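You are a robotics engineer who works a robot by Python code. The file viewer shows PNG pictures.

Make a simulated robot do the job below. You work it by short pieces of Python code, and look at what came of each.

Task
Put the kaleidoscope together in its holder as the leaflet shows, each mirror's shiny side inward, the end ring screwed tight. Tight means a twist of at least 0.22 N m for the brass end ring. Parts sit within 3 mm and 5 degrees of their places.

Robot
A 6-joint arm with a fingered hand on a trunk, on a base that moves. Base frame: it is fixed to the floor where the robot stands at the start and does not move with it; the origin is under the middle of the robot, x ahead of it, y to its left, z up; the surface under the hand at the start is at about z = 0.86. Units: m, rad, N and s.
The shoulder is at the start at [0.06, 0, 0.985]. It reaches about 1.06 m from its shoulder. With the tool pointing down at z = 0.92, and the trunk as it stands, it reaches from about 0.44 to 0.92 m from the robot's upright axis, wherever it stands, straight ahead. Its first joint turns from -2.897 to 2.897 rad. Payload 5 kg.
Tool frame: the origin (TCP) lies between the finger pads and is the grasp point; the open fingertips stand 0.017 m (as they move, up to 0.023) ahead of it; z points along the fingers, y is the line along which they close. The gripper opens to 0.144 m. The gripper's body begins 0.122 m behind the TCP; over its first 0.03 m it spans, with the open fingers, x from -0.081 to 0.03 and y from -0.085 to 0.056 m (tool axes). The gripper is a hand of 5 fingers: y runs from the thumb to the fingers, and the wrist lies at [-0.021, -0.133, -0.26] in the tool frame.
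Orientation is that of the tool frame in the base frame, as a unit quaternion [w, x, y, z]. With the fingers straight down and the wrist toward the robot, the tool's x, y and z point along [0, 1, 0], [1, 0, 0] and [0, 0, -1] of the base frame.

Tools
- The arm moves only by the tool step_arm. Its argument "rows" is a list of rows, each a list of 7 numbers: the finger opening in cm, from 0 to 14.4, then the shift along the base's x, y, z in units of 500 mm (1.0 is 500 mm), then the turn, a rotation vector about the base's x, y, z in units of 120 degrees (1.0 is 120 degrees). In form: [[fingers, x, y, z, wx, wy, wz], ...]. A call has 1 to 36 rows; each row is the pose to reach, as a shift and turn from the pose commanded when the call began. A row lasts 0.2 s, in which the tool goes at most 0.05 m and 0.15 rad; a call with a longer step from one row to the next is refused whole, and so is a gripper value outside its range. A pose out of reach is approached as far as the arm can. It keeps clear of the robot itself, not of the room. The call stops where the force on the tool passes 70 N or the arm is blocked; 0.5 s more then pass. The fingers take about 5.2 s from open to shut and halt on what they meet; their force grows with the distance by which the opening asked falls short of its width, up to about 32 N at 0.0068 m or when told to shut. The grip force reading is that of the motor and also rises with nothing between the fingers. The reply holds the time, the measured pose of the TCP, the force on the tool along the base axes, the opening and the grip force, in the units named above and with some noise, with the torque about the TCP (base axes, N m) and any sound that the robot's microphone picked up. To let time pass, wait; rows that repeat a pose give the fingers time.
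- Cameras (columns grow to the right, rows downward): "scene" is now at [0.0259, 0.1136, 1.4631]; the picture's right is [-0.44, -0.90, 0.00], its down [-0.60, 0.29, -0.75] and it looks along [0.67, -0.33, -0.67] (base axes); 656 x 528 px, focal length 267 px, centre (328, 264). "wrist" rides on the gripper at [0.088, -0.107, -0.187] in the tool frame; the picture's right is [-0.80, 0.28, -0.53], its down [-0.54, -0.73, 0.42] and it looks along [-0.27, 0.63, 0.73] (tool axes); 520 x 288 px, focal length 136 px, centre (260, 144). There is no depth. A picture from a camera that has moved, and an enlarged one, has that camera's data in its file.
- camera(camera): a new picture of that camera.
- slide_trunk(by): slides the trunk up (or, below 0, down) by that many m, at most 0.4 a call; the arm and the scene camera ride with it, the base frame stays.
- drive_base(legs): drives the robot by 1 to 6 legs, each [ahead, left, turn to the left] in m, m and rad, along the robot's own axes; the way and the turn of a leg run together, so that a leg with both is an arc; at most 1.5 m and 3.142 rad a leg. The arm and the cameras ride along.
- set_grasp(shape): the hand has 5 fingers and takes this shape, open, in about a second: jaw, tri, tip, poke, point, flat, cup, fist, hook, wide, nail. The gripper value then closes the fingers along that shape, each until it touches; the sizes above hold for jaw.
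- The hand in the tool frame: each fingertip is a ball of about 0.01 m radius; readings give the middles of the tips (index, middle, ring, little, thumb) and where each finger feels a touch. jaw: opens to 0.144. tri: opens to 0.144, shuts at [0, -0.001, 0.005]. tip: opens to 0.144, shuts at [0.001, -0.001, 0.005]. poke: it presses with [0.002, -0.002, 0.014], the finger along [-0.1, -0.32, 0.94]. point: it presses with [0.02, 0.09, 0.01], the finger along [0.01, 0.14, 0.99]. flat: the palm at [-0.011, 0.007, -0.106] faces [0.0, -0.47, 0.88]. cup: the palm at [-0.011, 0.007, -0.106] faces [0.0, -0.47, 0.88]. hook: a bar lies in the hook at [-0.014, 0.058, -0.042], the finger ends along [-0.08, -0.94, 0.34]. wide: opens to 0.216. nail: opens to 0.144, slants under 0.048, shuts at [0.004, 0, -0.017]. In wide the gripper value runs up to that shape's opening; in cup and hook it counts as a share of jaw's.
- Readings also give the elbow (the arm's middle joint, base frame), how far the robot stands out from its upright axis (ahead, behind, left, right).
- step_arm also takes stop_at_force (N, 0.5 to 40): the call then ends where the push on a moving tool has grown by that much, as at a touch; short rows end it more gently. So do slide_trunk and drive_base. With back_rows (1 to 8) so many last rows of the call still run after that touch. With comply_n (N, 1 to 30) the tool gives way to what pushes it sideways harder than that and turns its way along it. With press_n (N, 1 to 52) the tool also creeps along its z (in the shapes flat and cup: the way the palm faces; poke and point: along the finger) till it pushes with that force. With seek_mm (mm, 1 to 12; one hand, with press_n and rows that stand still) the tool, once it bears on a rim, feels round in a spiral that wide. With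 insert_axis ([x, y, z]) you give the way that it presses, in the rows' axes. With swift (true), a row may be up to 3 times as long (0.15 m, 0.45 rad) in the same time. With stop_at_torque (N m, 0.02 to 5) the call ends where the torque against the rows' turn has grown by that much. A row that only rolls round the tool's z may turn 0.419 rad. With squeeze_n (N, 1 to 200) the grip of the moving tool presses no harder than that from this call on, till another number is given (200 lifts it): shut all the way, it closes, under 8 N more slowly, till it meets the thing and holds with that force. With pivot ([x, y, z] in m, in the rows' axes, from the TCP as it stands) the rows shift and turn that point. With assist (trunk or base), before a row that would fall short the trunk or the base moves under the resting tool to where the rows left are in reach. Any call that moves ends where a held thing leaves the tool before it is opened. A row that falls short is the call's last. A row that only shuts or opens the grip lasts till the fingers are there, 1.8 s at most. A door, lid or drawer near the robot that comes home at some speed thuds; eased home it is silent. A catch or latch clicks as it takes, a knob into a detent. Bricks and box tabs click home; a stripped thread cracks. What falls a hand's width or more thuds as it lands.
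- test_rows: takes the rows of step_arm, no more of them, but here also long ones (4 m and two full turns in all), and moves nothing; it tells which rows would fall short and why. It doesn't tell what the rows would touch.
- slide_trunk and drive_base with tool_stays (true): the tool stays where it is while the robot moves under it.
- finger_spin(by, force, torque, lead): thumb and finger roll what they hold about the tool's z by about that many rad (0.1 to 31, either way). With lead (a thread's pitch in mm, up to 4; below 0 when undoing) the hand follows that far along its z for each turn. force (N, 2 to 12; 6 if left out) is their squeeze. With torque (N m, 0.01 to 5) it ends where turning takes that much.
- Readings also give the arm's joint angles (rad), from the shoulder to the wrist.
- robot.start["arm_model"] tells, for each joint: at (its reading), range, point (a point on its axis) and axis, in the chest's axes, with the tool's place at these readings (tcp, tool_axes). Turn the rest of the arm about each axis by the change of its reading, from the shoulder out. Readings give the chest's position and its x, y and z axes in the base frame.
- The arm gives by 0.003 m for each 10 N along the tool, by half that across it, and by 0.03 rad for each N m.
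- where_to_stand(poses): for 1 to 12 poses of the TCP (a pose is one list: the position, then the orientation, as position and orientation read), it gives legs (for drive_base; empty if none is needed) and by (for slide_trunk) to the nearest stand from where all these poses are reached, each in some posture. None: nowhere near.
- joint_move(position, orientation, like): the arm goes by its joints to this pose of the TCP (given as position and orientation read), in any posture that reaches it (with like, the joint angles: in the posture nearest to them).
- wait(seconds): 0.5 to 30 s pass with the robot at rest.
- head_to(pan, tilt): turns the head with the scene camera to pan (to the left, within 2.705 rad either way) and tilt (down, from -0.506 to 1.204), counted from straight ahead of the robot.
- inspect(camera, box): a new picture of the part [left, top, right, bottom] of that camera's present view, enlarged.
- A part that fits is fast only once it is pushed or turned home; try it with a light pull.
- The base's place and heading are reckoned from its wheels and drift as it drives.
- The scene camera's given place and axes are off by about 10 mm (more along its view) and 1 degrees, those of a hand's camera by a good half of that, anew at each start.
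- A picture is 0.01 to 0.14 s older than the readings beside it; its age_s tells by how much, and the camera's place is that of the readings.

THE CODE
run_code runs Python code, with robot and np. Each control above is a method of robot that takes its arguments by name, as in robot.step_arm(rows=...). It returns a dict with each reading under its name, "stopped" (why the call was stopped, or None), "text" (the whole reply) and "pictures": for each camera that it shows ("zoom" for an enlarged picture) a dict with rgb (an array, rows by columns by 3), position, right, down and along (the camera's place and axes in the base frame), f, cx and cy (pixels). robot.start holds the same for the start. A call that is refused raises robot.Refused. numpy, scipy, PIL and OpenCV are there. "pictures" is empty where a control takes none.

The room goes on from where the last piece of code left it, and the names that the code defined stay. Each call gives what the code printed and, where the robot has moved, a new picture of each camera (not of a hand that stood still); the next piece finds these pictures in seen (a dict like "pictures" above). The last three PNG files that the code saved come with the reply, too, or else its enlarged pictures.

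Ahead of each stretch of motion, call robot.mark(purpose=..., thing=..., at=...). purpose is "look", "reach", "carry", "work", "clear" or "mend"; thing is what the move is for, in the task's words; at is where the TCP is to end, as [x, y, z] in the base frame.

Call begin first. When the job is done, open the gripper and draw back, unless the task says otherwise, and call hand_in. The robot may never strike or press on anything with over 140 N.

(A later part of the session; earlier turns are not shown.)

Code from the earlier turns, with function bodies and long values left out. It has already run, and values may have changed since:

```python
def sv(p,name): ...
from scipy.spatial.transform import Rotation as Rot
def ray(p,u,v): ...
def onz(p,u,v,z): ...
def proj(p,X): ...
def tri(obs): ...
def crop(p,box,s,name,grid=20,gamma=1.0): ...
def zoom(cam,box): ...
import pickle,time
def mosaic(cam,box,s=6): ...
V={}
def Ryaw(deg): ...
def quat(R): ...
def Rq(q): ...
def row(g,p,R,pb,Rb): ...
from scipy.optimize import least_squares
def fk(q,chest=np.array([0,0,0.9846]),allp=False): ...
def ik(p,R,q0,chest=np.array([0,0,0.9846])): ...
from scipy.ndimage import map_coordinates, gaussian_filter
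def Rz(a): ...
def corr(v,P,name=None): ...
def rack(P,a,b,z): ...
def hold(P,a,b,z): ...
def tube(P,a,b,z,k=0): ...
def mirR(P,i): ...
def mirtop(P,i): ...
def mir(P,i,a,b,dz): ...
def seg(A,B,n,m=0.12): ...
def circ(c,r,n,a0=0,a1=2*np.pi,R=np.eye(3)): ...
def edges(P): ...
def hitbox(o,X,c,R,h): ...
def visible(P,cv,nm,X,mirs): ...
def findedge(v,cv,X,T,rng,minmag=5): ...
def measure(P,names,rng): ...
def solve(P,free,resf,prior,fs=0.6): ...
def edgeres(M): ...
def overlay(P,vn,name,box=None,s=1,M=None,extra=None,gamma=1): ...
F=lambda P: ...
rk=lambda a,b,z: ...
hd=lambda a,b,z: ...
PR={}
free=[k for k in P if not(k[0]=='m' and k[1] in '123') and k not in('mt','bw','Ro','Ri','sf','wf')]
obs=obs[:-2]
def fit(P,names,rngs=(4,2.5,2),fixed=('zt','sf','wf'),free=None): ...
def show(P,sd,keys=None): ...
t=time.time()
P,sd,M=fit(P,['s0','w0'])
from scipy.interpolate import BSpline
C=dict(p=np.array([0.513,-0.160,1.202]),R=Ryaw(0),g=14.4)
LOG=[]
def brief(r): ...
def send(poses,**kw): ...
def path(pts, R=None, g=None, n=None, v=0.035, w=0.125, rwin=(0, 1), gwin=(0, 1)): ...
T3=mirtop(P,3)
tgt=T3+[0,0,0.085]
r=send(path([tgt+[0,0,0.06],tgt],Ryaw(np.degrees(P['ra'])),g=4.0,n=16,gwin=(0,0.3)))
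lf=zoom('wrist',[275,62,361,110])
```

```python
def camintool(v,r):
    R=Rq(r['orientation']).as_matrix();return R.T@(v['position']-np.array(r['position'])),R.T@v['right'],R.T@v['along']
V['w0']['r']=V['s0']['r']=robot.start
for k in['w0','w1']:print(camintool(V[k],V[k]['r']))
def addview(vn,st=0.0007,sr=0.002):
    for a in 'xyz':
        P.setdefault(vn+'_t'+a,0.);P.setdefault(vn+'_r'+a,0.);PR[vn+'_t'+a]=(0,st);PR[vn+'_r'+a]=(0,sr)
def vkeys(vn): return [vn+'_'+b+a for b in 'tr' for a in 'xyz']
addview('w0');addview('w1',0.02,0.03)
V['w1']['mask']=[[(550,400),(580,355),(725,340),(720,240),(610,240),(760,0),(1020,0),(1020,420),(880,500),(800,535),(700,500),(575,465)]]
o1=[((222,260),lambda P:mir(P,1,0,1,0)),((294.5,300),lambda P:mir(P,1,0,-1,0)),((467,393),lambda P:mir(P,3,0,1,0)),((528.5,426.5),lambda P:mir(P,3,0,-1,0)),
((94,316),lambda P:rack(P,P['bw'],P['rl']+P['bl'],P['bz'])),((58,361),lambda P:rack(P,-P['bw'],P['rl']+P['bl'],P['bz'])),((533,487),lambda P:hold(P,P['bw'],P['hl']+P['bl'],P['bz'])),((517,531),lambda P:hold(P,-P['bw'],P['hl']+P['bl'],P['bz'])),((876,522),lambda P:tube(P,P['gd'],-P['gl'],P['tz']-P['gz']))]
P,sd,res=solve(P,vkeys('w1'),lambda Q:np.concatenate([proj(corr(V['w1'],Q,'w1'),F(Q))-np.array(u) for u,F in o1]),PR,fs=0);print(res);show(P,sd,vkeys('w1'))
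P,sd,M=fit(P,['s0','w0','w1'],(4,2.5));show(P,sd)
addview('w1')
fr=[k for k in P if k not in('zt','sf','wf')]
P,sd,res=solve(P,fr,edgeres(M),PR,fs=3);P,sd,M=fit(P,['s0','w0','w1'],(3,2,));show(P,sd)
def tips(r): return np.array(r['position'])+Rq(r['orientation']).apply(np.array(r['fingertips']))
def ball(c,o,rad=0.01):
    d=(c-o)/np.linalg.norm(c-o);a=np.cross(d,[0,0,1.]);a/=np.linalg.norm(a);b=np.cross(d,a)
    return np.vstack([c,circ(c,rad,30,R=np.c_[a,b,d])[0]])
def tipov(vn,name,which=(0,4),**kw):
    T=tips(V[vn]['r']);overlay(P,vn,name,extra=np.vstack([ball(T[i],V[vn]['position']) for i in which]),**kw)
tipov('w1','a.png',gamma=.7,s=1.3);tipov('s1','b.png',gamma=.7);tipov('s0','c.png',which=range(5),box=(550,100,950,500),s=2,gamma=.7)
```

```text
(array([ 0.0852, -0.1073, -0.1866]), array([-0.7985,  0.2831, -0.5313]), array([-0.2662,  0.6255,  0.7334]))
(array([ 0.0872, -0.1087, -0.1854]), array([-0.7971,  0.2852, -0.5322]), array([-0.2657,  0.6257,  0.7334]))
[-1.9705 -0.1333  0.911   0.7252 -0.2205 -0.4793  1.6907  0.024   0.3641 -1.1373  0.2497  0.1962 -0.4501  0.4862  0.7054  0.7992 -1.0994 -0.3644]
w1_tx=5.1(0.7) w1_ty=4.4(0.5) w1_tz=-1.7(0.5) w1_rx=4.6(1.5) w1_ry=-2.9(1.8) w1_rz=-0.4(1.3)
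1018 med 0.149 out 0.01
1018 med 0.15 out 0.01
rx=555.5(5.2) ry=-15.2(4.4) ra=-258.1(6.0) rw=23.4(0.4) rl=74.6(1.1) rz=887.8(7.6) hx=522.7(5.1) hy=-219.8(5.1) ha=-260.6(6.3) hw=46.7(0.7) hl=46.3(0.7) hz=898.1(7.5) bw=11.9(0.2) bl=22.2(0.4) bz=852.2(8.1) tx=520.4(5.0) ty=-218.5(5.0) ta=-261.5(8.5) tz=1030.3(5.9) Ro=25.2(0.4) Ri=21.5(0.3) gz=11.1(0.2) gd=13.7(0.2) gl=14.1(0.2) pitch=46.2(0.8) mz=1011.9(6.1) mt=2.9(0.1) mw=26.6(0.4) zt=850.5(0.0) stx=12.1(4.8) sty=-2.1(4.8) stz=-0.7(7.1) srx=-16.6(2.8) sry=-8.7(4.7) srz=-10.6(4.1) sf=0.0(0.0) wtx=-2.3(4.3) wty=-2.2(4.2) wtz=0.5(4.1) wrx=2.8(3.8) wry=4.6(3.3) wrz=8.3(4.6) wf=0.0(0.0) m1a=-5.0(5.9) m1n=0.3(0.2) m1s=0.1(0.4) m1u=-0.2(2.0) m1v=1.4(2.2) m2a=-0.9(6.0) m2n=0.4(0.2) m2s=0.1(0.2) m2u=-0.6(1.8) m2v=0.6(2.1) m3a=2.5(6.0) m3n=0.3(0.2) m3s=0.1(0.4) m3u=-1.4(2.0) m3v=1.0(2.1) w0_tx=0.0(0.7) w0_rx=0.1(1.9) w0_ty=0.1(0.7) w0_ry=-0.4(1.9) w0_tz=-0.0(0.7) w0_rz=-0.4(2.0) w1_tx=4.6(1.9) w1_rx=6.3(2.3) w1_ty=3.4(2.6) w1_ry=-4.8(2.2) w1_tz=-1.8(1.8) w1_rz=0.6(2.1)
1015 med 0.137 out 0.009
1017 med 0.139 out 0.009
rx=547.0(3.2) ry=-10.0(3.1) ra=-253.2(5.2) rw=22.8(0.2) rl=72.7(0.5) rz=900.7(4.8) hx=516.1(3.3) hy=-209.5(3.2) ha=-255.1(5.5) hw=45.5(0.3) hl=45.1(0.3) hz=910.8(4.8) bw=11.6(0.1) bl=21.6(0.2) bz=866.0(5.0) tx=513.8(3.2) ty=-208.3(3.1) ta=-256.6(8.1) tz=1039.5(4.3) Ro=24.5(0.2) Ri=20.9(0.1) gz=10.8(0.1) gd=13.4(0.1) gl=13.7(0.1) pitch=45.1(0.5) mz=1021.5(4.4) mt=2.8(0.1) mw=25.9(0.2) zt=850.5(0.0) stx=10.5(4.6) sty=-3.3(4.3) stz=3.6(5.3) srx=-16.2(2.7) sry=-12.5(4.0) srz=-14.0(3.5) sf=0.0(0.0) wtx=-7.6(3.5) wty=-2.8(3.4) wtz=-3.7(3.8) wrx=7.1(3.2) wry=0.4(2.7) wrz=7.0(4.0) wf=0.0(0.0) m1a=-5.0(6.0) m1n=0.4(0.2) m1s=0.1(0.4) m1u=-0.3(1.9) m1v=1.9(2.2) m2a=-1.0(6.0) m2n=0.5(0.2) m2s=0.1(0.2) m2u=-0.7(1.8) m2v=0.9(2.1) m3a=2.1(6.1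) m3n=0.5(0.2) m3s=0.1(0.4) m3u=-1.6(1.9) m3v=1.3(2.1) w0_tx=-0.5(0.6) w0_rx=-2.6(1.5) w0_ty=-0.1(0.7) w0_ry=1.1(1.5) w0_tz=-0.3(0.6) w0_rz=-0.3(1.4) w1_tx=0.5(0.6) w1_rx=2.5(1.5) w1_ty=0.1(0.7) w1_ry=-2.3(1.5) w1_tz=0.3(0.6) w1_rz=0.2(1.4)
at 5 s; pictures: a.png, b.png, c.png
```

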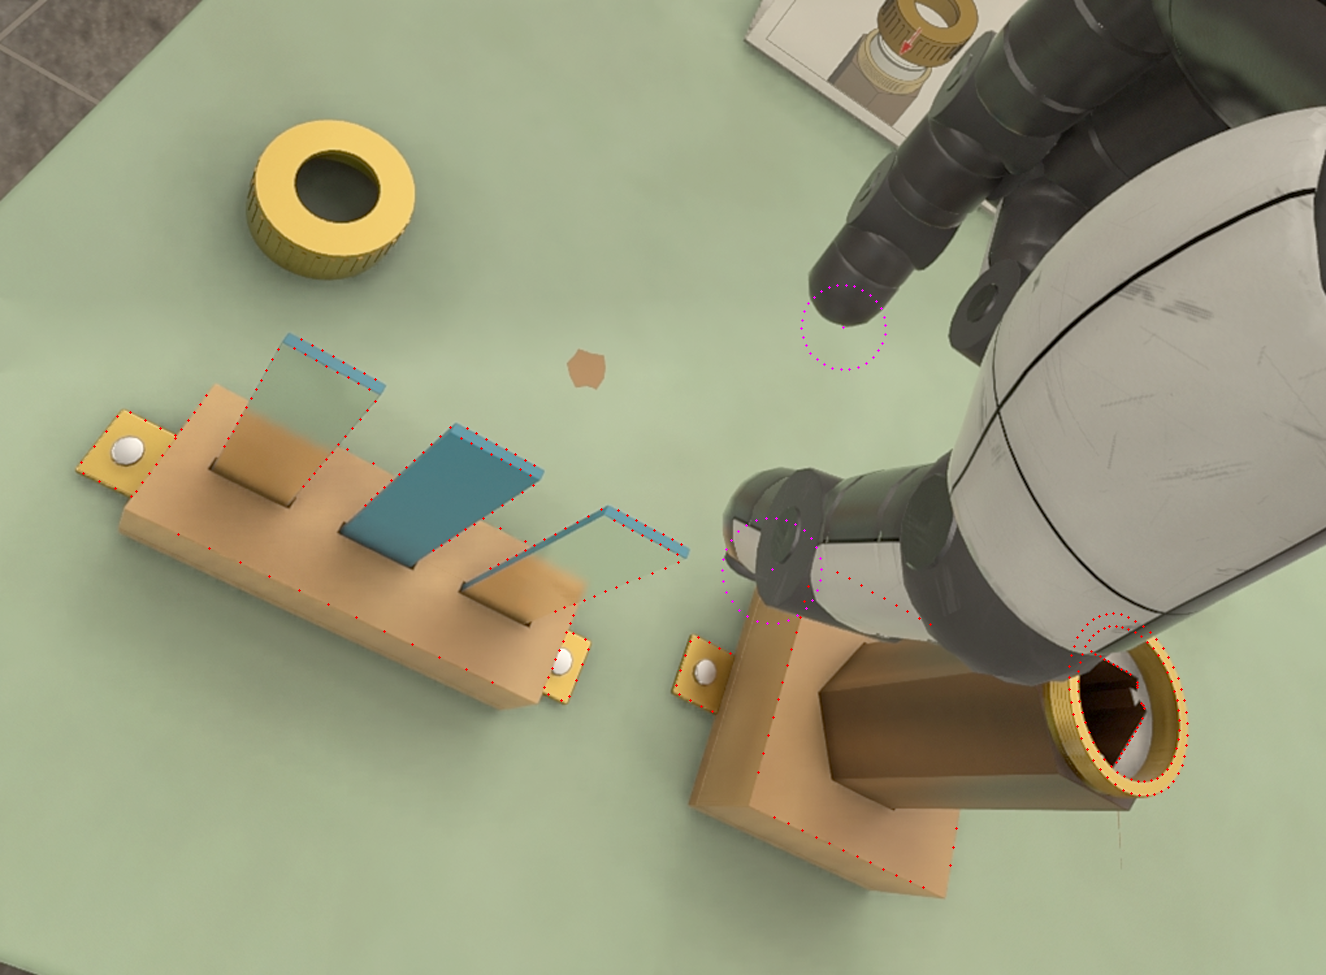

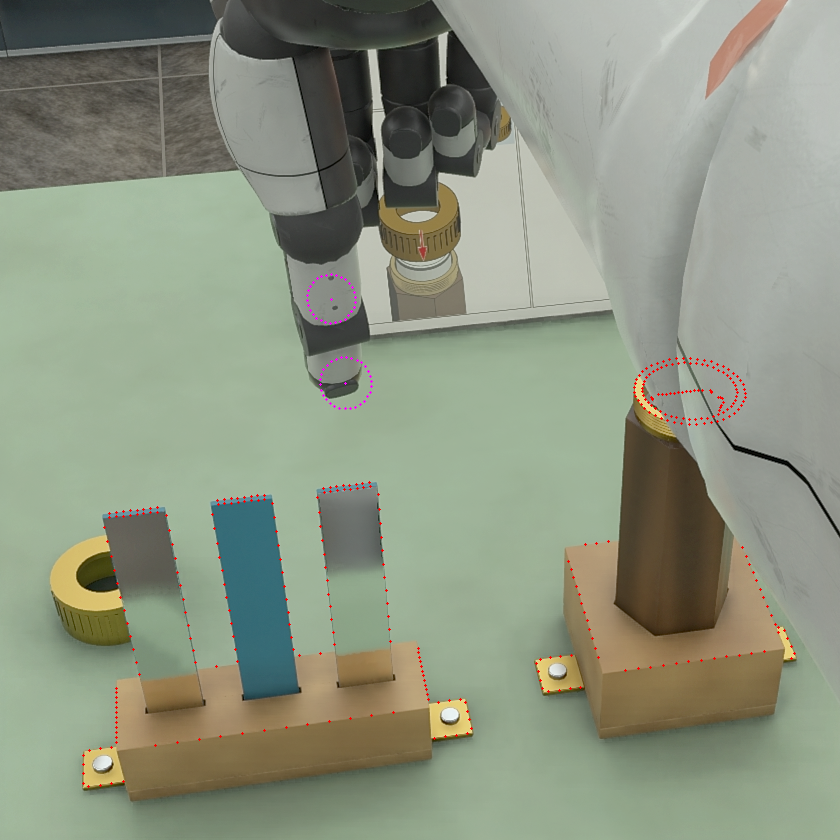

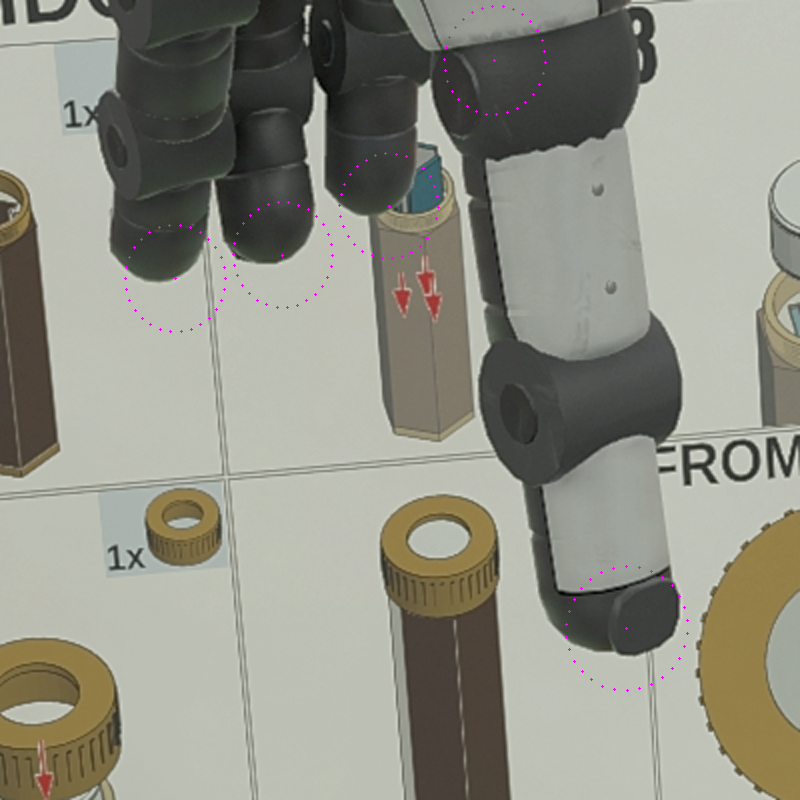

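```python
rt=np.array([-0.798,0.284,-0.5318]);al=np.array([-0.266,0.6256,0.7334]);al/=np.linalg.norm(al);rt-=al*(rt@al);rt/=np.linalg.norm(rt)
MM=np.c_[rt,np.cross(al,rt),al];MP=np.array([0.088,-0.107,-0.187])
def toolpose(v,P=None,vn=None):
    M=np.array([v['right'],v['down'],v['along']]).T;U,_,Vt=np.linalg.svd(M);M=U@Vt;pos=np.array(v['position'])
    if vn and vn+'_tx' in P:
        pos=pos+np.array([P[vn+'_t'+a] for a in 'xyz']);M=Rot.from_rotvec([P[vn+'_r'+a] for a in 'xyz']).as_matrix()@M
    R=M@MM.T;return pos-R@MP,R
def fitcirc(v,c,r,a0,a1):
    im=gaussian_filter(v['rgb'].astype(float).mean(2),0.7);c=np.array(c,float)
    for it in range(3):
        a=np.radians(np.linspace(a0,a1,40));s=np.arange(r-5,r+5,0.1);d=np.c_[np.cos(a),np.sin(a)]
        q=c+d[:,None]*s[None,:,None]-0.5;pr=map_coordinates(im,[q[...,1],q[...,0]],order=3)
        pts=c+d*s[np.gradient(pr,axis=1).argmax(1)][:,None]
        o=least_squares(lambda x:np.linalg.norm(pts-x[:2],axis=1)-x[2],np.r_[c,r],loss='cauchy',f_scale=.5);c=o.x[:2];r=o.x[2]
    return c,r,pts,np.median(abs(o.fun))
FT=[]
for vn,wn,i,c,rr,a0,a1 in [('w1','w1',0,(651.5,221),29,40,210),('w1','w1',4,(595,399),38,175,275),('w0','w0',0,(822,240),26,75,225),('w0','w0',1,(873,278),26,60,205),('s0','w0',0,(630,216),24,15,185),('s0','w0',1,(683,208),24,5,165),('s0','w0',2,(735,184),23,85,180)]:
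    c,rr,pts,e=fitcirc(V[vn],c,rr,a0,a1);print(vn,i,c,rr,e)
    FT.append((vn,wn,np.array(V[wn]['r']['fingertips'][i]),'rth' if i==4 else 'rf',pts[::4]))
P['rf']=0.0095;P['rth']=0.011
def tipres(Q):
    out=[]
    for vn,wn,t,rk_,pts in FT:
        p,R=toolpose(V[wn],Q,wn);X=p+R@t;cv=corr(V[vn],Q,vn)
        for u in pts:
            o,d=ray(cv,*u);out.append((np.linalg.norm(np.cross(X-o,d))-Q[rk_])/0.0012)
    return np.array(out)
def fit(P,names,rngs=(4,2.5,2),fixed=('zt','sf','wf'),free=None,fs=0.6):
    free=free or [k for k in P if k not in fixed and ('_' not in k or k.split('_')[0] in names)]
    pr={k:(P[k],0.05) for k in free};pr.update(PR)
    for rng in rngs:
        M=measure(P,names,rng);er=edgeres(M)
        def rf(Q):
            r=er(Q);return np.r_[np.sign(r)*fs*np.sqrt(np.log1p((r/fs)**2))*1.5,tipres(Q)]
        P,sd,res=solve(P,free,rf,pr,fs=0);res=er(P)
        print(len(res),'med',np.median(abs(res)).round(3),'out',(abs(res)>1).mean().round(3),'tip mm',(1.2*tipres(P).std()).round(2))
    return P,sd,M
P,sd,M=fit(P,['s0','w0','w1'],(2,),fs=3);P,sd,M=fit(P,['s0','w0','w1'],(2,));show(P,sd)
p,R=toolpose(V['w1'],P,'w1');print(p,R,'m3 in tool',R.T@(mirtop(P,3)-p),mirtop(P,3))
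def tipov(vn,wn,name,which=(0,4),**kw):
    p,R=toolpose(V[wn],P,wn);T=p+np.array(V[wn]['r']['fingertips'])@R.T;overlay(P,vn,name,extra=np.vstack([ball(T[i],V[vn]['position'],P['rth' if i==4 else 'rf']) for i in which]),**kw)
tipov('w1','w1','a.png',gamma=.7,s=2,box=(400,130,800,500));tipov('s1','w1','b.png',gamma=.7,box=(250,250,450,550),s=2);tipov('s0','w0','c.png',which=range(5),box=(550,100,950,500),s=2,gamma=.7)
```

```text
w1 0 [653.0198 219.8129] 31.1223674623704 0.19562878645571935
w1 4 [602.6239 406.7541] 46.767452111302184 0.19294504075078933
w0 0 [821.9257 239.5781] 26.733596057930583 0.19995059451897745
w0 1 [874.9292 276.3947] 27.520041372409086 0.19667261295404792
s0 0 [628.6623 217.1109] 23.71514149673296 0.10568179880859851
s0 1 [682.7603 208.0988] 24.021677185709056 0.15950259626820618
s0 2 [735.0864 184.6019] 23.209256755362105 0.2136304383208536
1016 med 0.142 out 0.002 tip mm 0.53
1015 med 0.132 out 0.004 tip mm 0.53
rx=538.0(1.1) ry=-13.0(0.9) ra=-250.7(5.0) rw=22.8(0.1) rl=72.9(0.4) rz=893.4(1.9) hx=507.5(1.0) hy=-213.0(1.2) ha=-252.5(5.1) hw=45.5(0.3) hl=45.2(0.2) hz=903.6(1.8) bw=11.6(0.1) bl=21.6(0.1) bz=858.6(2.0) tx=505.5(1.0) ty=-211.9(1.1) ta=-254.1(6.7) tz=1032.5(1.2) Ro=24.5(0.1) Ri=21.0(0.1) gz=10.9(0.1) gd=13.4(0.1) gl=13.8(0.1) pitch=45.2(0.4) mz=1014.4(1.3) mt=2.8(0.0) mw=26.0(0.1) zt=850.5(0.0) stx=18.7(3.2) sty=4.8(1.6) stz=2.1(3.2) srx=-18.0(1.9) sry=-14.4(3.8) srz=-16.0(3.3) sf=0.0(0.0) wtx=-9.4(0.8) wty=8.0(1.0) wtz=-3.0(1.4) wrx=6.2(3.0) wry=-1.7(2.5) wrz=4.7(3.8) wf=0.0(0.0) m1a=-6.3(4.4) m1n=0.8(0.2) m1s=0.1(0.4) m1u=-0.4(1.5) m1v=4.0(1.9) m2a=-1.3(4.5) m2n=0.9(0.2) m2s=0.2(0.1) m2u=-0.9(1.4) m2v=2.6(1.8) m3a=2.6(4.6) m3n=0.8(0.2) m3s=0.1(0.4) m3u=-2.0(1.5) m3v=3.3(1.8) w0_tx=-0.7(0.6) w0_rx=-1.9(1.5) w0_ty=0.7(0.6) w0_ry=0.5(1.4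) w0_tz=-0.2(0.6) w0_rz=-0.1(1.4) w1_tx=0.7(0.6) w1_rx=2.5(1.4) w1_ty=-0.6(0.6) w1_ry=-2.7(1.4) w1_tz=0.3(0.6) w1_rz=0.4(1.4) rf=9.4(0.3) rth=10.5(0.6)
[ 0.5445 -0.0592  1.0957] [[ 0.2509  0.968   0.0026]
 [ 0.968  -0.2509  0.0046]
 [ 0.0051  0.0013 -1.    ]] m3 in tool [-0.0024 -0.0171  0.0813] [ 0.5276 -0.0568  1.0144]
at 5 s; pictures: a.png, b.png, c.png
```

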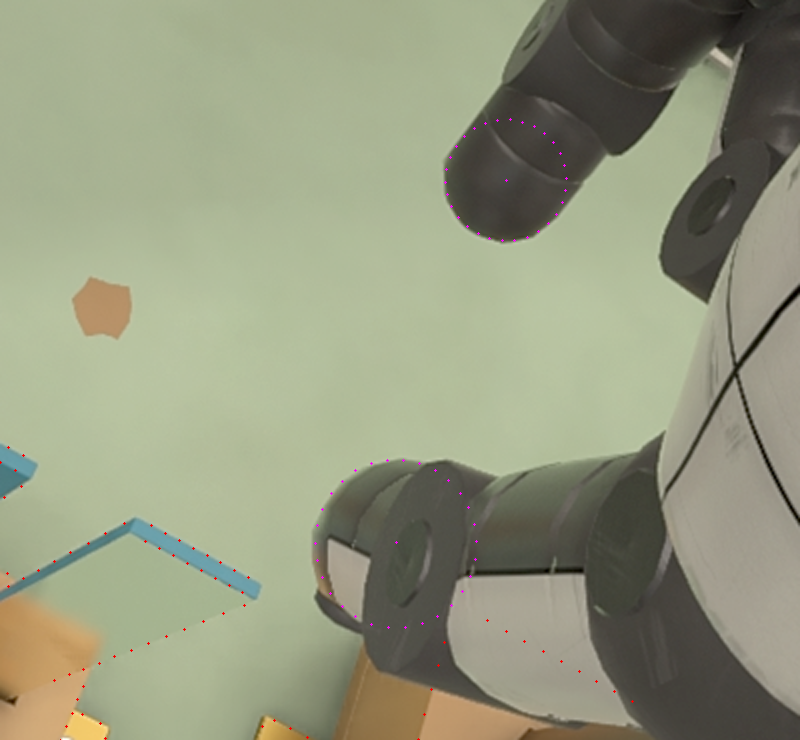

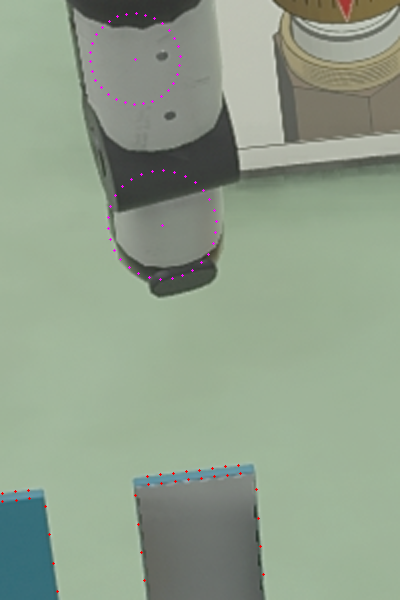

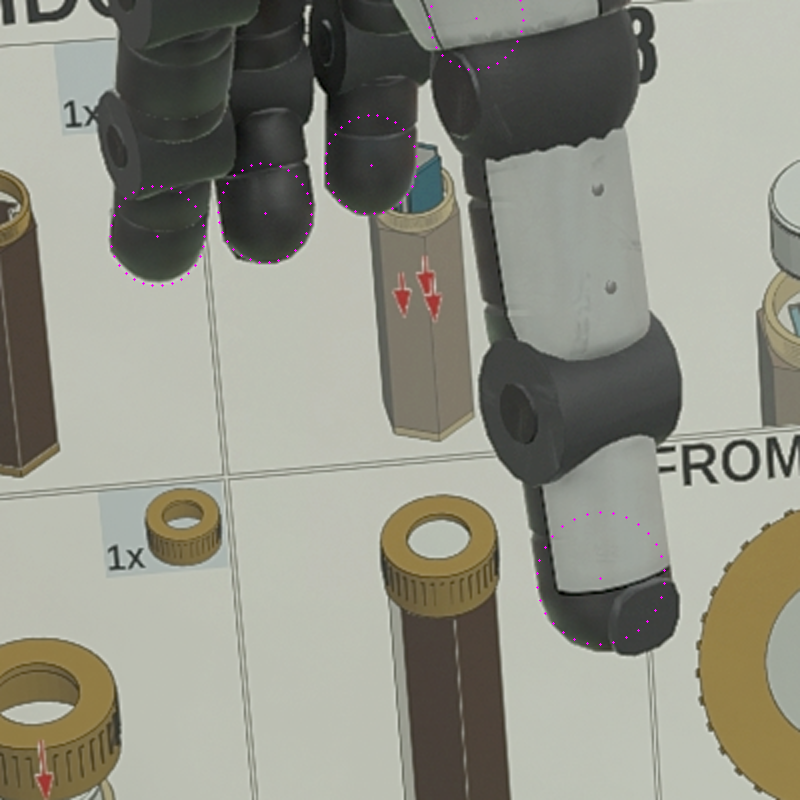

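```python
YAW=np.degrees(P['ra']);Rg=Ryaw(YAW)
PIN=np.array([0.0,-0.0008,0.0055])
tgt=mirtop(P,3)+[0,0,-0.0075]-Rg.apply(PIN)+[0,0,0.0008]
robot.mark(purpose='reach',thing='first mirror',at=[*map(float,tgt)])
r=send(path([tgt+[0,0,0.05],tgt],Rg,g=2.4,n=7));print(r['text'])
def around(cam,X,half,r=None):
    p=robot.camera(camera=cam)['pictures'][cam];p=dict(p);p['cam']=cam
    u=proj(corr(p,P),np.atleast_2d(X));return [*(u.min(0)-half),*(u.max(0)+half)]
def wbox(name,box=(150,110,345,275)):
    V[name]=mosaic('wrist',box);V[name]['r']=r;V[name]['C']=dict(C);addview(name);return V[name]
def sbox(name,box=(240,190,380,310)):
    V[name]=mosaic('scene',box);V[name]['r']=r;return V[name]
wbox('w2');sbox('s2')
tipov('w2','w2','a.png',gamma=.8);tipov('s2','w2','b.png',gamma=.8)
```

```text
time_s: 7.0
position: [0.5285, -0.056, 1.0136]
orientation: [-0.001, 0.791, 0.611, 0.001]
force: [0.8, -0.5, 0.7]
torque: [0.03, -0.01, -0.03]
finger_gap: 0.0242
grip_force: 0.0
shape: tip
fingertips: [[0.0014, 0.0206, 0.0055], [-0.0129, -0.0058, -0.0673], [-0.0352, -0.0095, -0.0771], [-0.0507, -0.0117, -0.0883], [-0.0002, -0.0243, 0.0057]]
joint angles: [0.133, -0.309, 0.0, 2.121, -0.319, 0.806, -0.026]
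elbow: [-0.0118, 0.0101, 1.3363]
joints allow a turn about the tool's z of: [2.618, -2.094]
trunk travel left (down, up): [-0.394, 0.196]
robot x, y, heading: [-0.0022, -0.0007, 0.001]
stands out: [0.592, 0.319, 0.319, 0.319]
chest position: [-0.0008, 0.0004, 0.9846]
chest axes: [[1.0, 0.0, -0.0004], [0.0, 1.0, -0.0003], [0.0004, 0.0003, 1.0]]
head pan, tilt: [-0.459, 0.728]
at 7 s; pictures: scene, wrist, a.png, b.png
```

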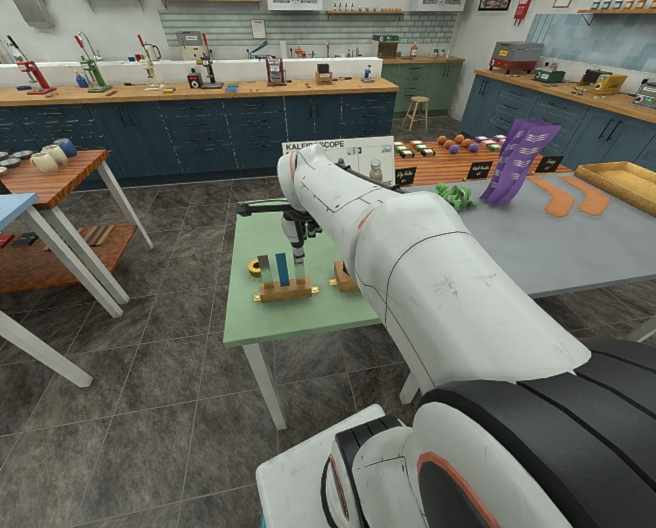

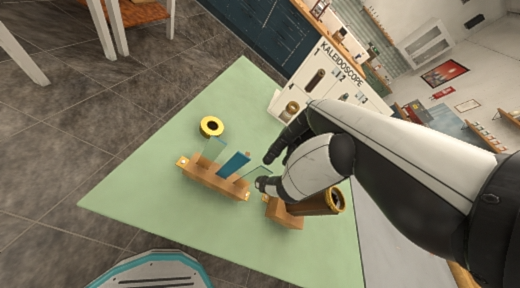

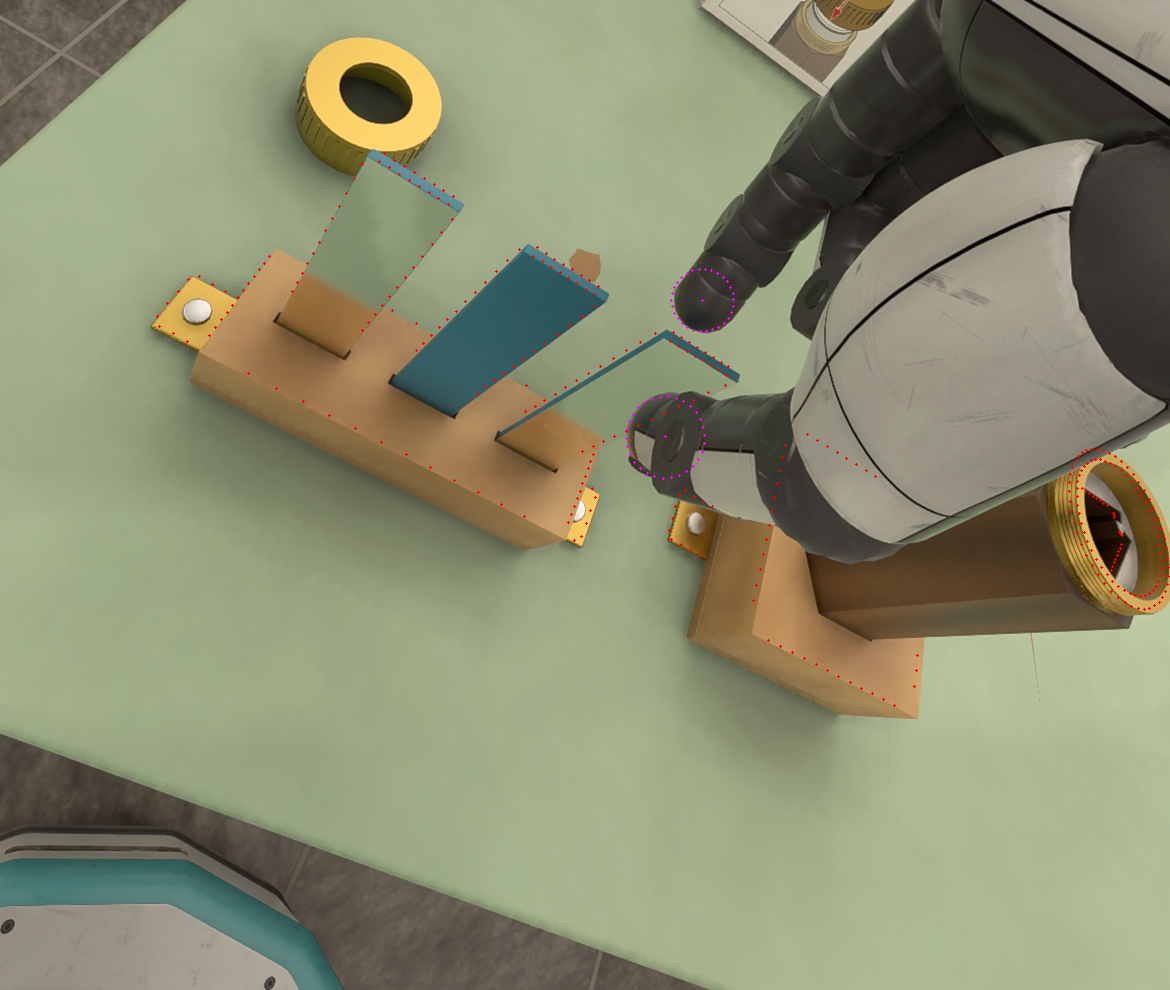

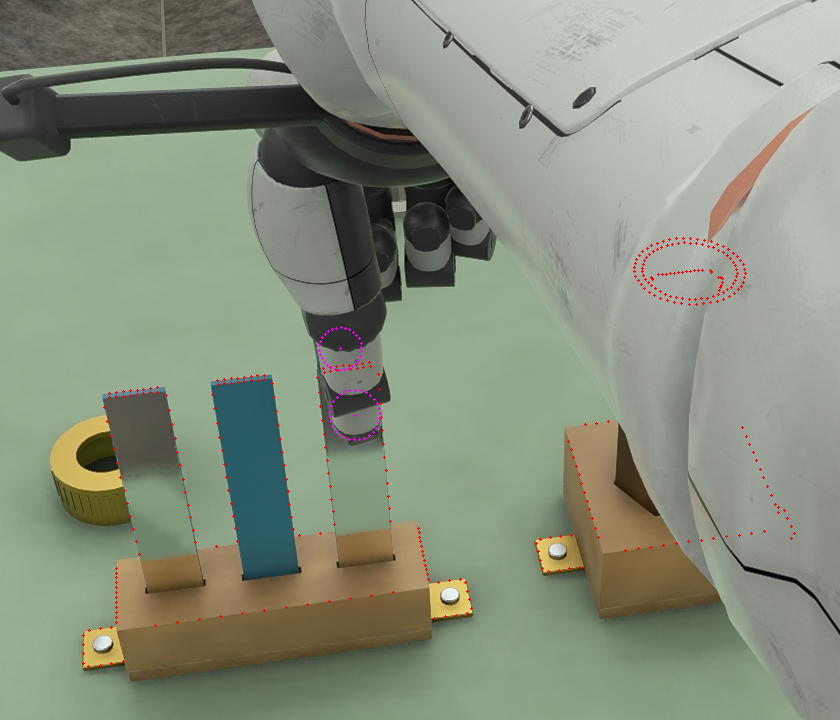

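```python
HANDMASK=[(622,440),(650,390),(690,385),(785,388),(785,320),(740,335),(665,335),(665,280),(900,0),(1170,0),(1170,420),(1040,500),(890,565),(820,565),(770,530),(650,500)]
V['w2']['mask']=[HANDMASK]
c,rr,pts,e=fitcirc(V['w2'],(705,301),31,40,210);print(c,rr,e);FT.append(('w2','w2',np.array(r['fingertips'][0]),'rf',pts[::4]))
P,sd,M=fit(P,['w2'],(5,3),free=vkeys('w2'),fs=2)
P,sd,M=fit(P,['s0','w0','w1','w2'],(3,2));show(P,sd)
p,R=toolpose(V['w2'],P,'w2');print(p,C['p'],R,'m3 in tool',R.T@(mirtop(P,3)-p),mirtop(P,3))
print(toolpose(V['w2']))
sv(mosaic('wrist',[262,35,395,130]),'a.png');sv(mosaic('scene',[280,130,400,190]),'b.png')
```

```text
[706.0174 300.7398] 31.979308949460034 0.2017292750475015
254 med 0.538 out 0.291 tip mm 0.54
267 med 0.241 out 0.026 tip mm 0.54
1296 med 0.146 out 0.003 tip mm 0.51
1295 med 0.145 out 0.002 tip mm 0.51
rx=536.9(0.9) ry=-12.8(0.7) ra=-251.6(4.6) rw=22.6(0.1) rl=72.5(0.3) rz=895.5(1.3) hx=506.4(0.9) hy=-211.7(1.0) ha=-252.8(4.7) hw=45.2(0.2) hl=45.0(0.2) hz=905.7(1.3) bw=11.6(0.1) bl=21.5(0.1) bz=860.9(1.5) tx=504.8(0.9) ty=-210.8(1.0) ta=-253.8(6.2) tz=1033.7(0.9) Ro=24.4(0.1) Ri=20.8(0.1) gz=10.9(0.1) gd=13.4(0.1) gl=13.7(0.1) pitch=44.9(0.4) mz=1015.7(1.0) mt=2.8(0.0) mw=25.9(0.1) zt=850.5(0.0) stx=17.7(2.9) sty=3.5(1.3) stz=3.9(2.5) srx=-19.2(1.6) sry=-13.5(3.5) srz=-15.7(3.0) sf=0.0(0.0) wtx=-9.3(0.7) wty=7.7(0.9) wtz=-2.2(1.1) wrx=4.6(2.7) wry=-2.8(2.3) wrz=5.8(3.4) wf=0.0(0.0) m1a=-5.8(4.0) m1n=1.1(0.2) m1s=0.2(0.4) m1u=-0.5(1.2) m1v=5.9(1.8) m2a=0.5(3.9) m2n=1.2(0.2) m2s=0.2(0.1) m2u=-1.7(1.2) m2v=4.2(1.6) m3a=0.9(3.8) m3n=1.1(0.2) m3s=0.2(0.4) m3u=-2.7(1.4) m3v=5.0(1.6) w0_tx=-0.9(0.5) w0_rx=-2.3(1.2) w0_ty=1.1(0.5) w0_ry=0.8(1.2) w0_tz=-0.1(0.6) w0_rz=0.3(1.2) w1_tx=0.3(0.4) w1_rx=1.3(1.2) w1_ty=-0.5(0.5) w1_ry=-2.0(1.2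) w1_tz=0.8(0.4) w1_rz=0.6(1.2) rf=9.5(0.3) rth=10.8(0.5) w2_tx=0.6(0.4) w2_rx=1.8(1.2) w2_ty=-0.5(0.5) w2_ry=-1.0(1.2) w2_tz=-0.7(0.5) w2_rz=-0.2(1.2)
[ 0.5288 -0.0575  1.0126] [ 0.5284 -0.057   1.0132] [[ 0.2512  0.9679  0.0001]
 [ 0.9679 -0.2512  0.0043]
 [ 0.0042 -0.001  -1.    ]] m3 in tool [ 0.0005 -0.0022 -0.0032] [ 0.5268 -0.0564  1.0157]
(array([ 0.528 , -0.0573,  1.0134]), array([[ 0.251 ,  0.968 , -0.0009],
       [ 0.968 , -0.251 ,  0.0025],
       [ 0.0021, -0.0015, -1.    ]]))
at 7 s; pictures: a.png, b.png
```

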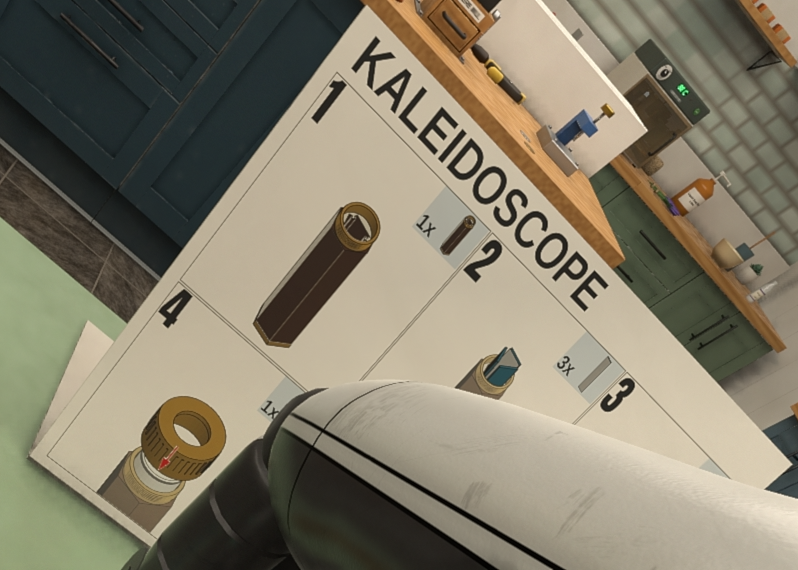

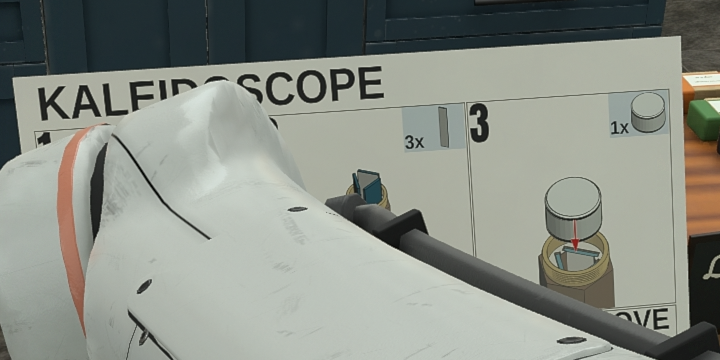

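```python
tgt=C['p']+Rg.apply([0,-0.0013,-0.0005])
robot.mark(purpose='reach',thing='first mirror',at=[*map(float,tgt)])
r=send([(1.6,tgt,Rg),(0,tgt,Rg)],squeeze_n=12);print(r['text'])
wbox('w3');tipov('w3','w3','a.png',gamma=.8,box=(450,200,850,550),s=2.5)
```

```text
time_s: 8.5
position: [0.528, -0.0546, 1.0134]
orientation: [-0.001, 0.791, 0.611, 0.001]
force: [-0.8, -0.3, 0.5]
torque: [0.02, -0.02, -0.03]
finger_gap: 0.0001
grip_force: 11.6
shape: tip
fingertips: [[0.0032, 0.0093, 0.006], [-0.0132, -0.005, -0.0701], [-0.0357, -0.0096, -0.081], [-0.0507, -0.0117, -0.0905], [0.0008, -0.0104, 0.0036]]
touch: [[0.0021, 0.0008, 0.007], -, -, -, [-0.0002, -0.0019, 0.0043]]
joint angles: [0.131, -0.312, 0.0, 2.122, -0.323, 0.808, -0.024]
elbow: [-0.0118, 0.0113, 1.3349]
joints allow a turn about the tool's z of: [2.618, -2.094]
trunk travel left (down, up): [-0.394, 0.196]
robot x, y, heading: [-0.0022, -0.0007, 0.001]
stands out: [0.589, 0.319, 0.319, 0.319]
chest position: [-0.0008, 0.0004, 0.9845]
chest axes: [[1.0, 0.0, -0.0004], [0.0, 1.0, -0.0003], [0.0004, 0.0003, 1.0]]
head pan, tilt: [-0.459, 0.728]
at 8 s; pictures: scene, wrist, a.png
```

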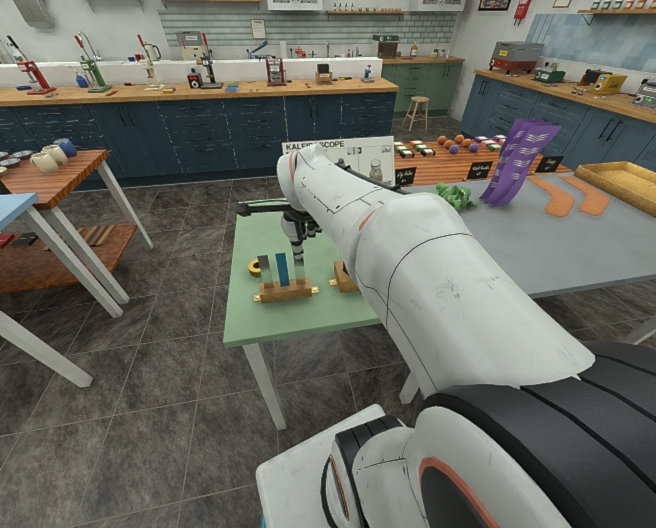

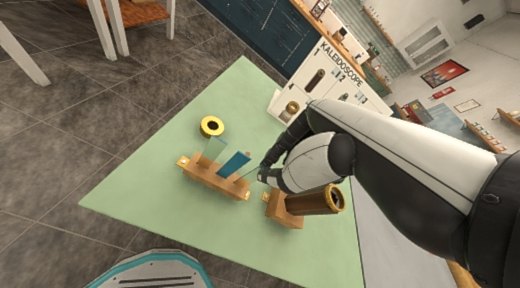

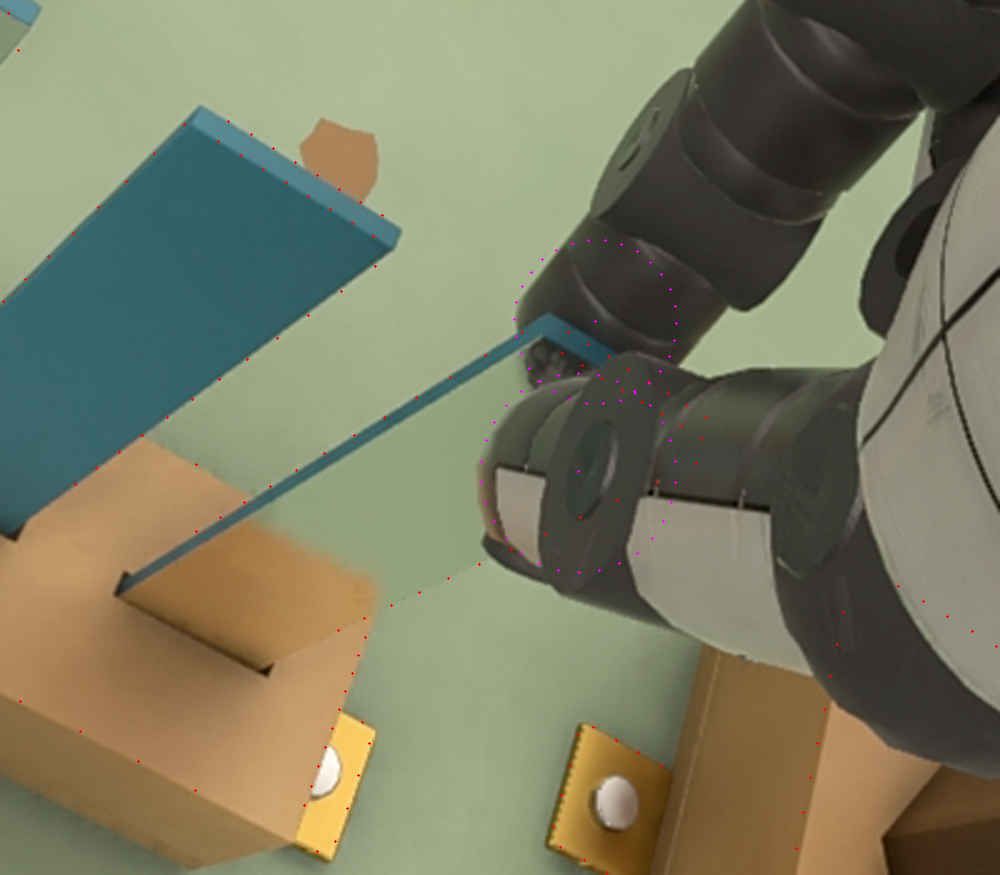

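```python
G0=tube(P,0.0113,0,1.203)
robot.mark(purpose='carry',thing='first mirror',at=[*map(float,G0)])
pp=C['p'].copy()
r=send(path([pp+[0,0,0.06],pp+[0,0,0.13],[pp[0]-0.003,pp[1]-0.03,1.215],[G0[0],G0[1]+0.02,1.215],G0],Rg,g=0,v=0.02));print(r['text'])
wbox('w4');sbox('s4',(240,150,400,310))
V['w4']['mirs']=V['s4']['mirs']=(1,2)
tipov('w4','w4','a.png',gamma=.8,box=(0,100,900,800),s=1.3);tipov('s4','w4','b.png',gamma=.8)
```

```text
time_s: 12.9
position: [0.5168, -0.2136, 1.204]
orientation: [-0.002, 0.79, 0.613, -0.001]
force: [-0.5, -0.3, 0.1]
torque: [-0.02, 0.02, 0.03]
finger_gap: 0.0001
grip_force: 11.8
shape: tip
fingertips: [[0.0026, 0.008, 0.0059], [-0.012, -0.002, -0.0826], [-0.0359, -0.0061, -0.0927], [-0.0532, -0.0082, -0.1001], [-0.0009, -0.01, 0.0044]]
touch: [[0.0002, 0.0019, 0.0048], -, -, -, [-0.0004, -0.0007, 0.0045]]
joint angles: [0.559, -0.148, 0.0, 1.508, -0.195, 1.381, -0.717]
elbow: [0.0479, 0.0064, 1.3419]
joints allow a turn about the tool's z of: [1.92, -1.396]
trunk travel left (down, up): [-0.394, 0.196]
robot x, y, heading: [-0.0022, -0.0007, 0.001]
stands out: [0.578, 0.319, 0.319, 0.319]
chest position: [-0.0008, 0.0, 0.9846]
chest axes: [[1.0, 0.0, -0.0004], [0.0, 1.0, 0.0001], [0.0004, -0.0001, 1.0]]
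head pan, tilt: [-0.459, 0.728]
at 13 s; pictures: scene, wrist, a.png, b.png
```

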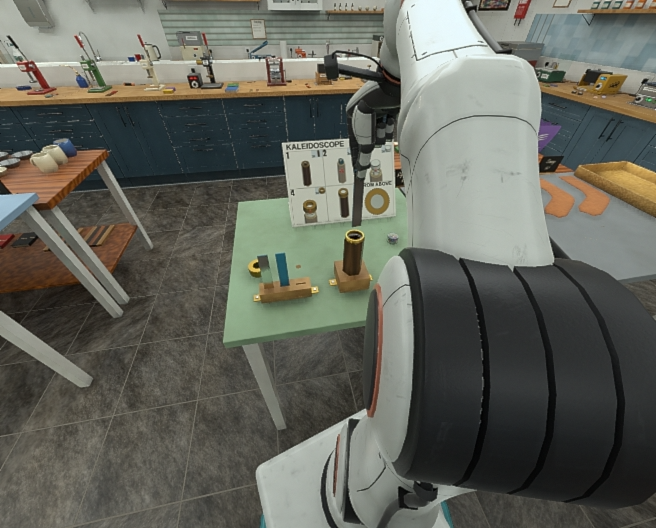

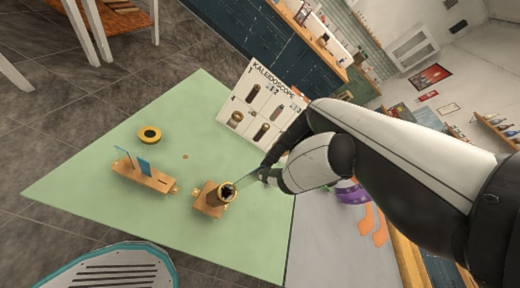

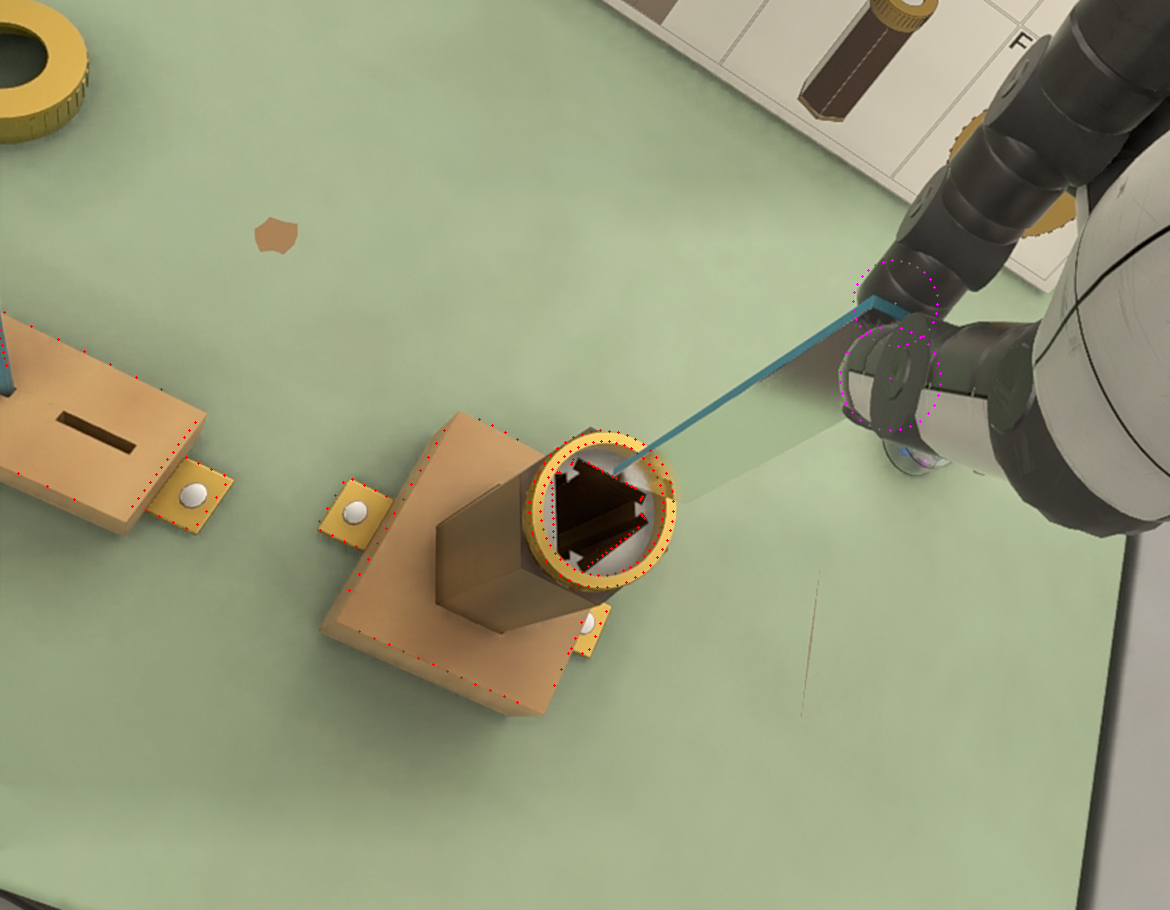

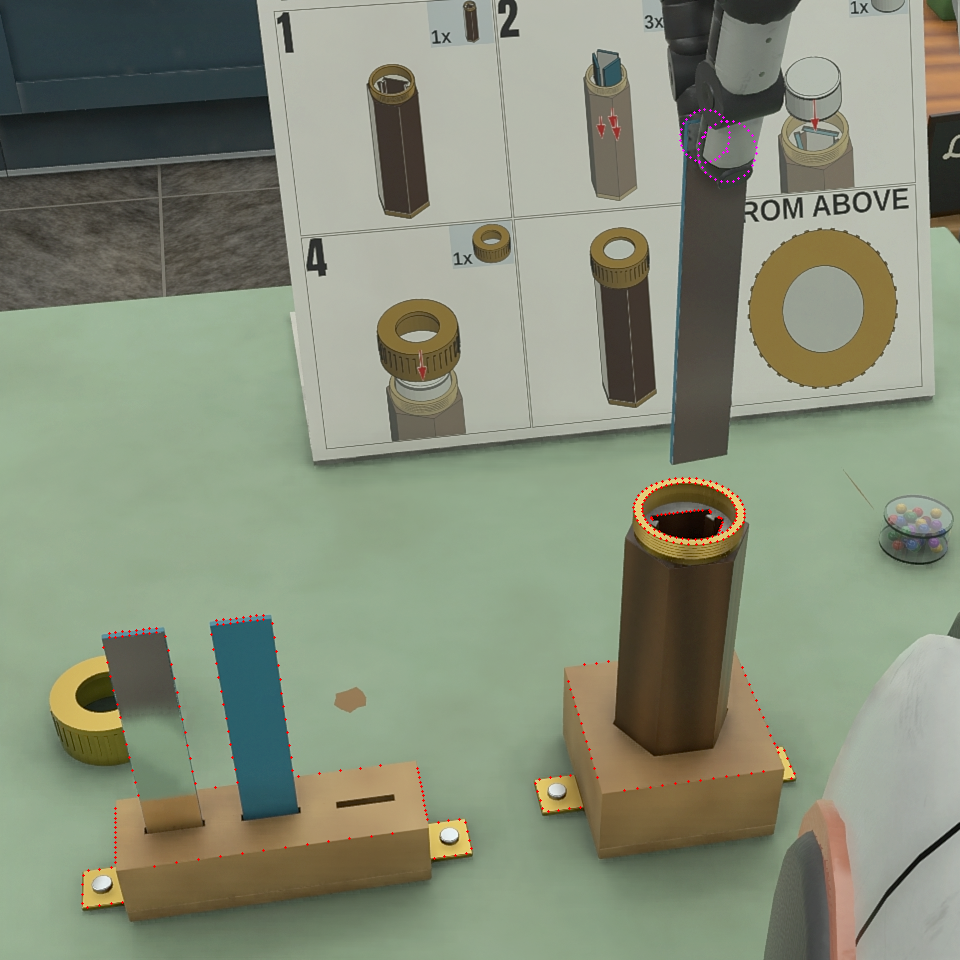

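```python
HM=[(645,400),(655,320),(900,0),(1170,0),(1170,420),(1040,500),(890,520),(820,520),(760,470),(650,430)]
MIRMASK=[(468,461),(670,322),(700,410),(510,502)]
V['w4']['mask']=[HM,MIRMASK]
addview('s4',0.0003,0.0005)
P,sd,M=fit(P,['s0','w0','w1','w2','w4','s4'],(3,2));show(P,sd)
crop(V['w4'],[400,410,560,570],6,'a.png',grid=10,gamma=.8);crop(V['s4'],[620,420,770,570],6,'b.png',grid=10,gamma=.7);crop(V['w4'],[570,300,730,460],6,'c.png',grid=10,gamma=.8)
```

```text
1797 med 0.133 out 0.003 tip mm 0.51
1813 med 0.134 out 0.002 tip mm 0.51
rx=536.5(0.9) ry=-12.9(0.7) ra=-250.7(3.8) rw=22.5(0.1) rl=72.4(0.2) rz=895.6(1.2) hx=506.1(0.8) hy=-211.7(0.8) ha=-252.7(3.9) hw=45.1(0.2) hl=44.9(0.2) hz=905.7(1.2) bw=11.5(0.1) bl=21.5(0.1) bz=860.9(1.3) tx=504.7(0.7) ty=-210.9(0.8) ta=-254.0(5.0) tz=1033.6(0.9) Ro=24.4(0.1) Ri=20.8(0.1) gz=10.9(0.1) gd=13.3(0.1) gl=13.7(0.1) pitch=44.9(0.4) mz=1015.7(1.0) mt=2.8(0.0) mw=25.9(0.1) zt=850.5(0.0) stx=18.5(2.4) sty=2.5(1.1) stz=4.1(2.1) srx=-20.7(1.3) sry=-14.4(2.9) srz=-16.3(2.5) sf=0.0(0.0) wtx=-8.9(0.6) wty=7.7(0.8) wtz=-2.2(1.0) wrx=4.6(2.4) wry=-4.3(1.9) wrz=5.7(2.9) wf=0.0(0.0) m1a=-5.4(4.0) m1n=1.3(0.1) m1s=0.1(0.4) m1u=-0.4(1.1) m1v=6.9(1.8) m2a=-0.2(3.7) m2n=1.4(0.1) m2s=0.2(0.1) m2u=-1.1(1.1) m2v=5.5(1.5) m3a=0.7(3.8) m3n=1.3(0.1) m3s=0.1(0.4) m3u=-2.6(1.3) m3v=5.9(1.5) w0_tx=-0.7(0.4) w0_rx=-2.6(1.1) w0_ty=0.9(0.4) w0_ry=1.0(1.1) w0_tz=-0.3(0.4) w0_rz=0.6(1.0) w1_tx=0.3(0.4) w1_rx=0.7(1.1) w1_ty=-0.7(0.4) w1_ry=-1.4(1.1) w1_tz=0.6(0.4) w1_rz=0.9(1.0) rf=9.5(0.3) rth=10.7(0.5) w2_tx=0.6(0.4) w2_rx=1.2(1.1) w2_ty=-0.6(0.4) w2_ry=-0.5(1.1) w2_tz=-0.8(0.5) w2_rz=-0.0(1.0) w3_tx=0.0(0.0) w3_rx=0.0(0.0) w3_ty=0.0(0.0) w3_ry=0.0(0.0) w3_tz=0.0(0.0) w3_rz=0.0(0.0) w4_tx=-0.2(0.5) w4_rx=1.5(1.1) w4_ty=0.4(0.5) w4_ry=-1.2(1.1) w4_tz=0.6(0.5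) w4_rz=-0.8(1.1) s4_tx=0.0(0.2) s4_rx=0.0(0.3) s4_ty=-0.0(0.2) s4_ry=-0.0(0.3) s4_tz=0.0(0.2) s4_rz=-0.0(0.3)
at 13 s; pictures: a.png, b.png, c.png
```

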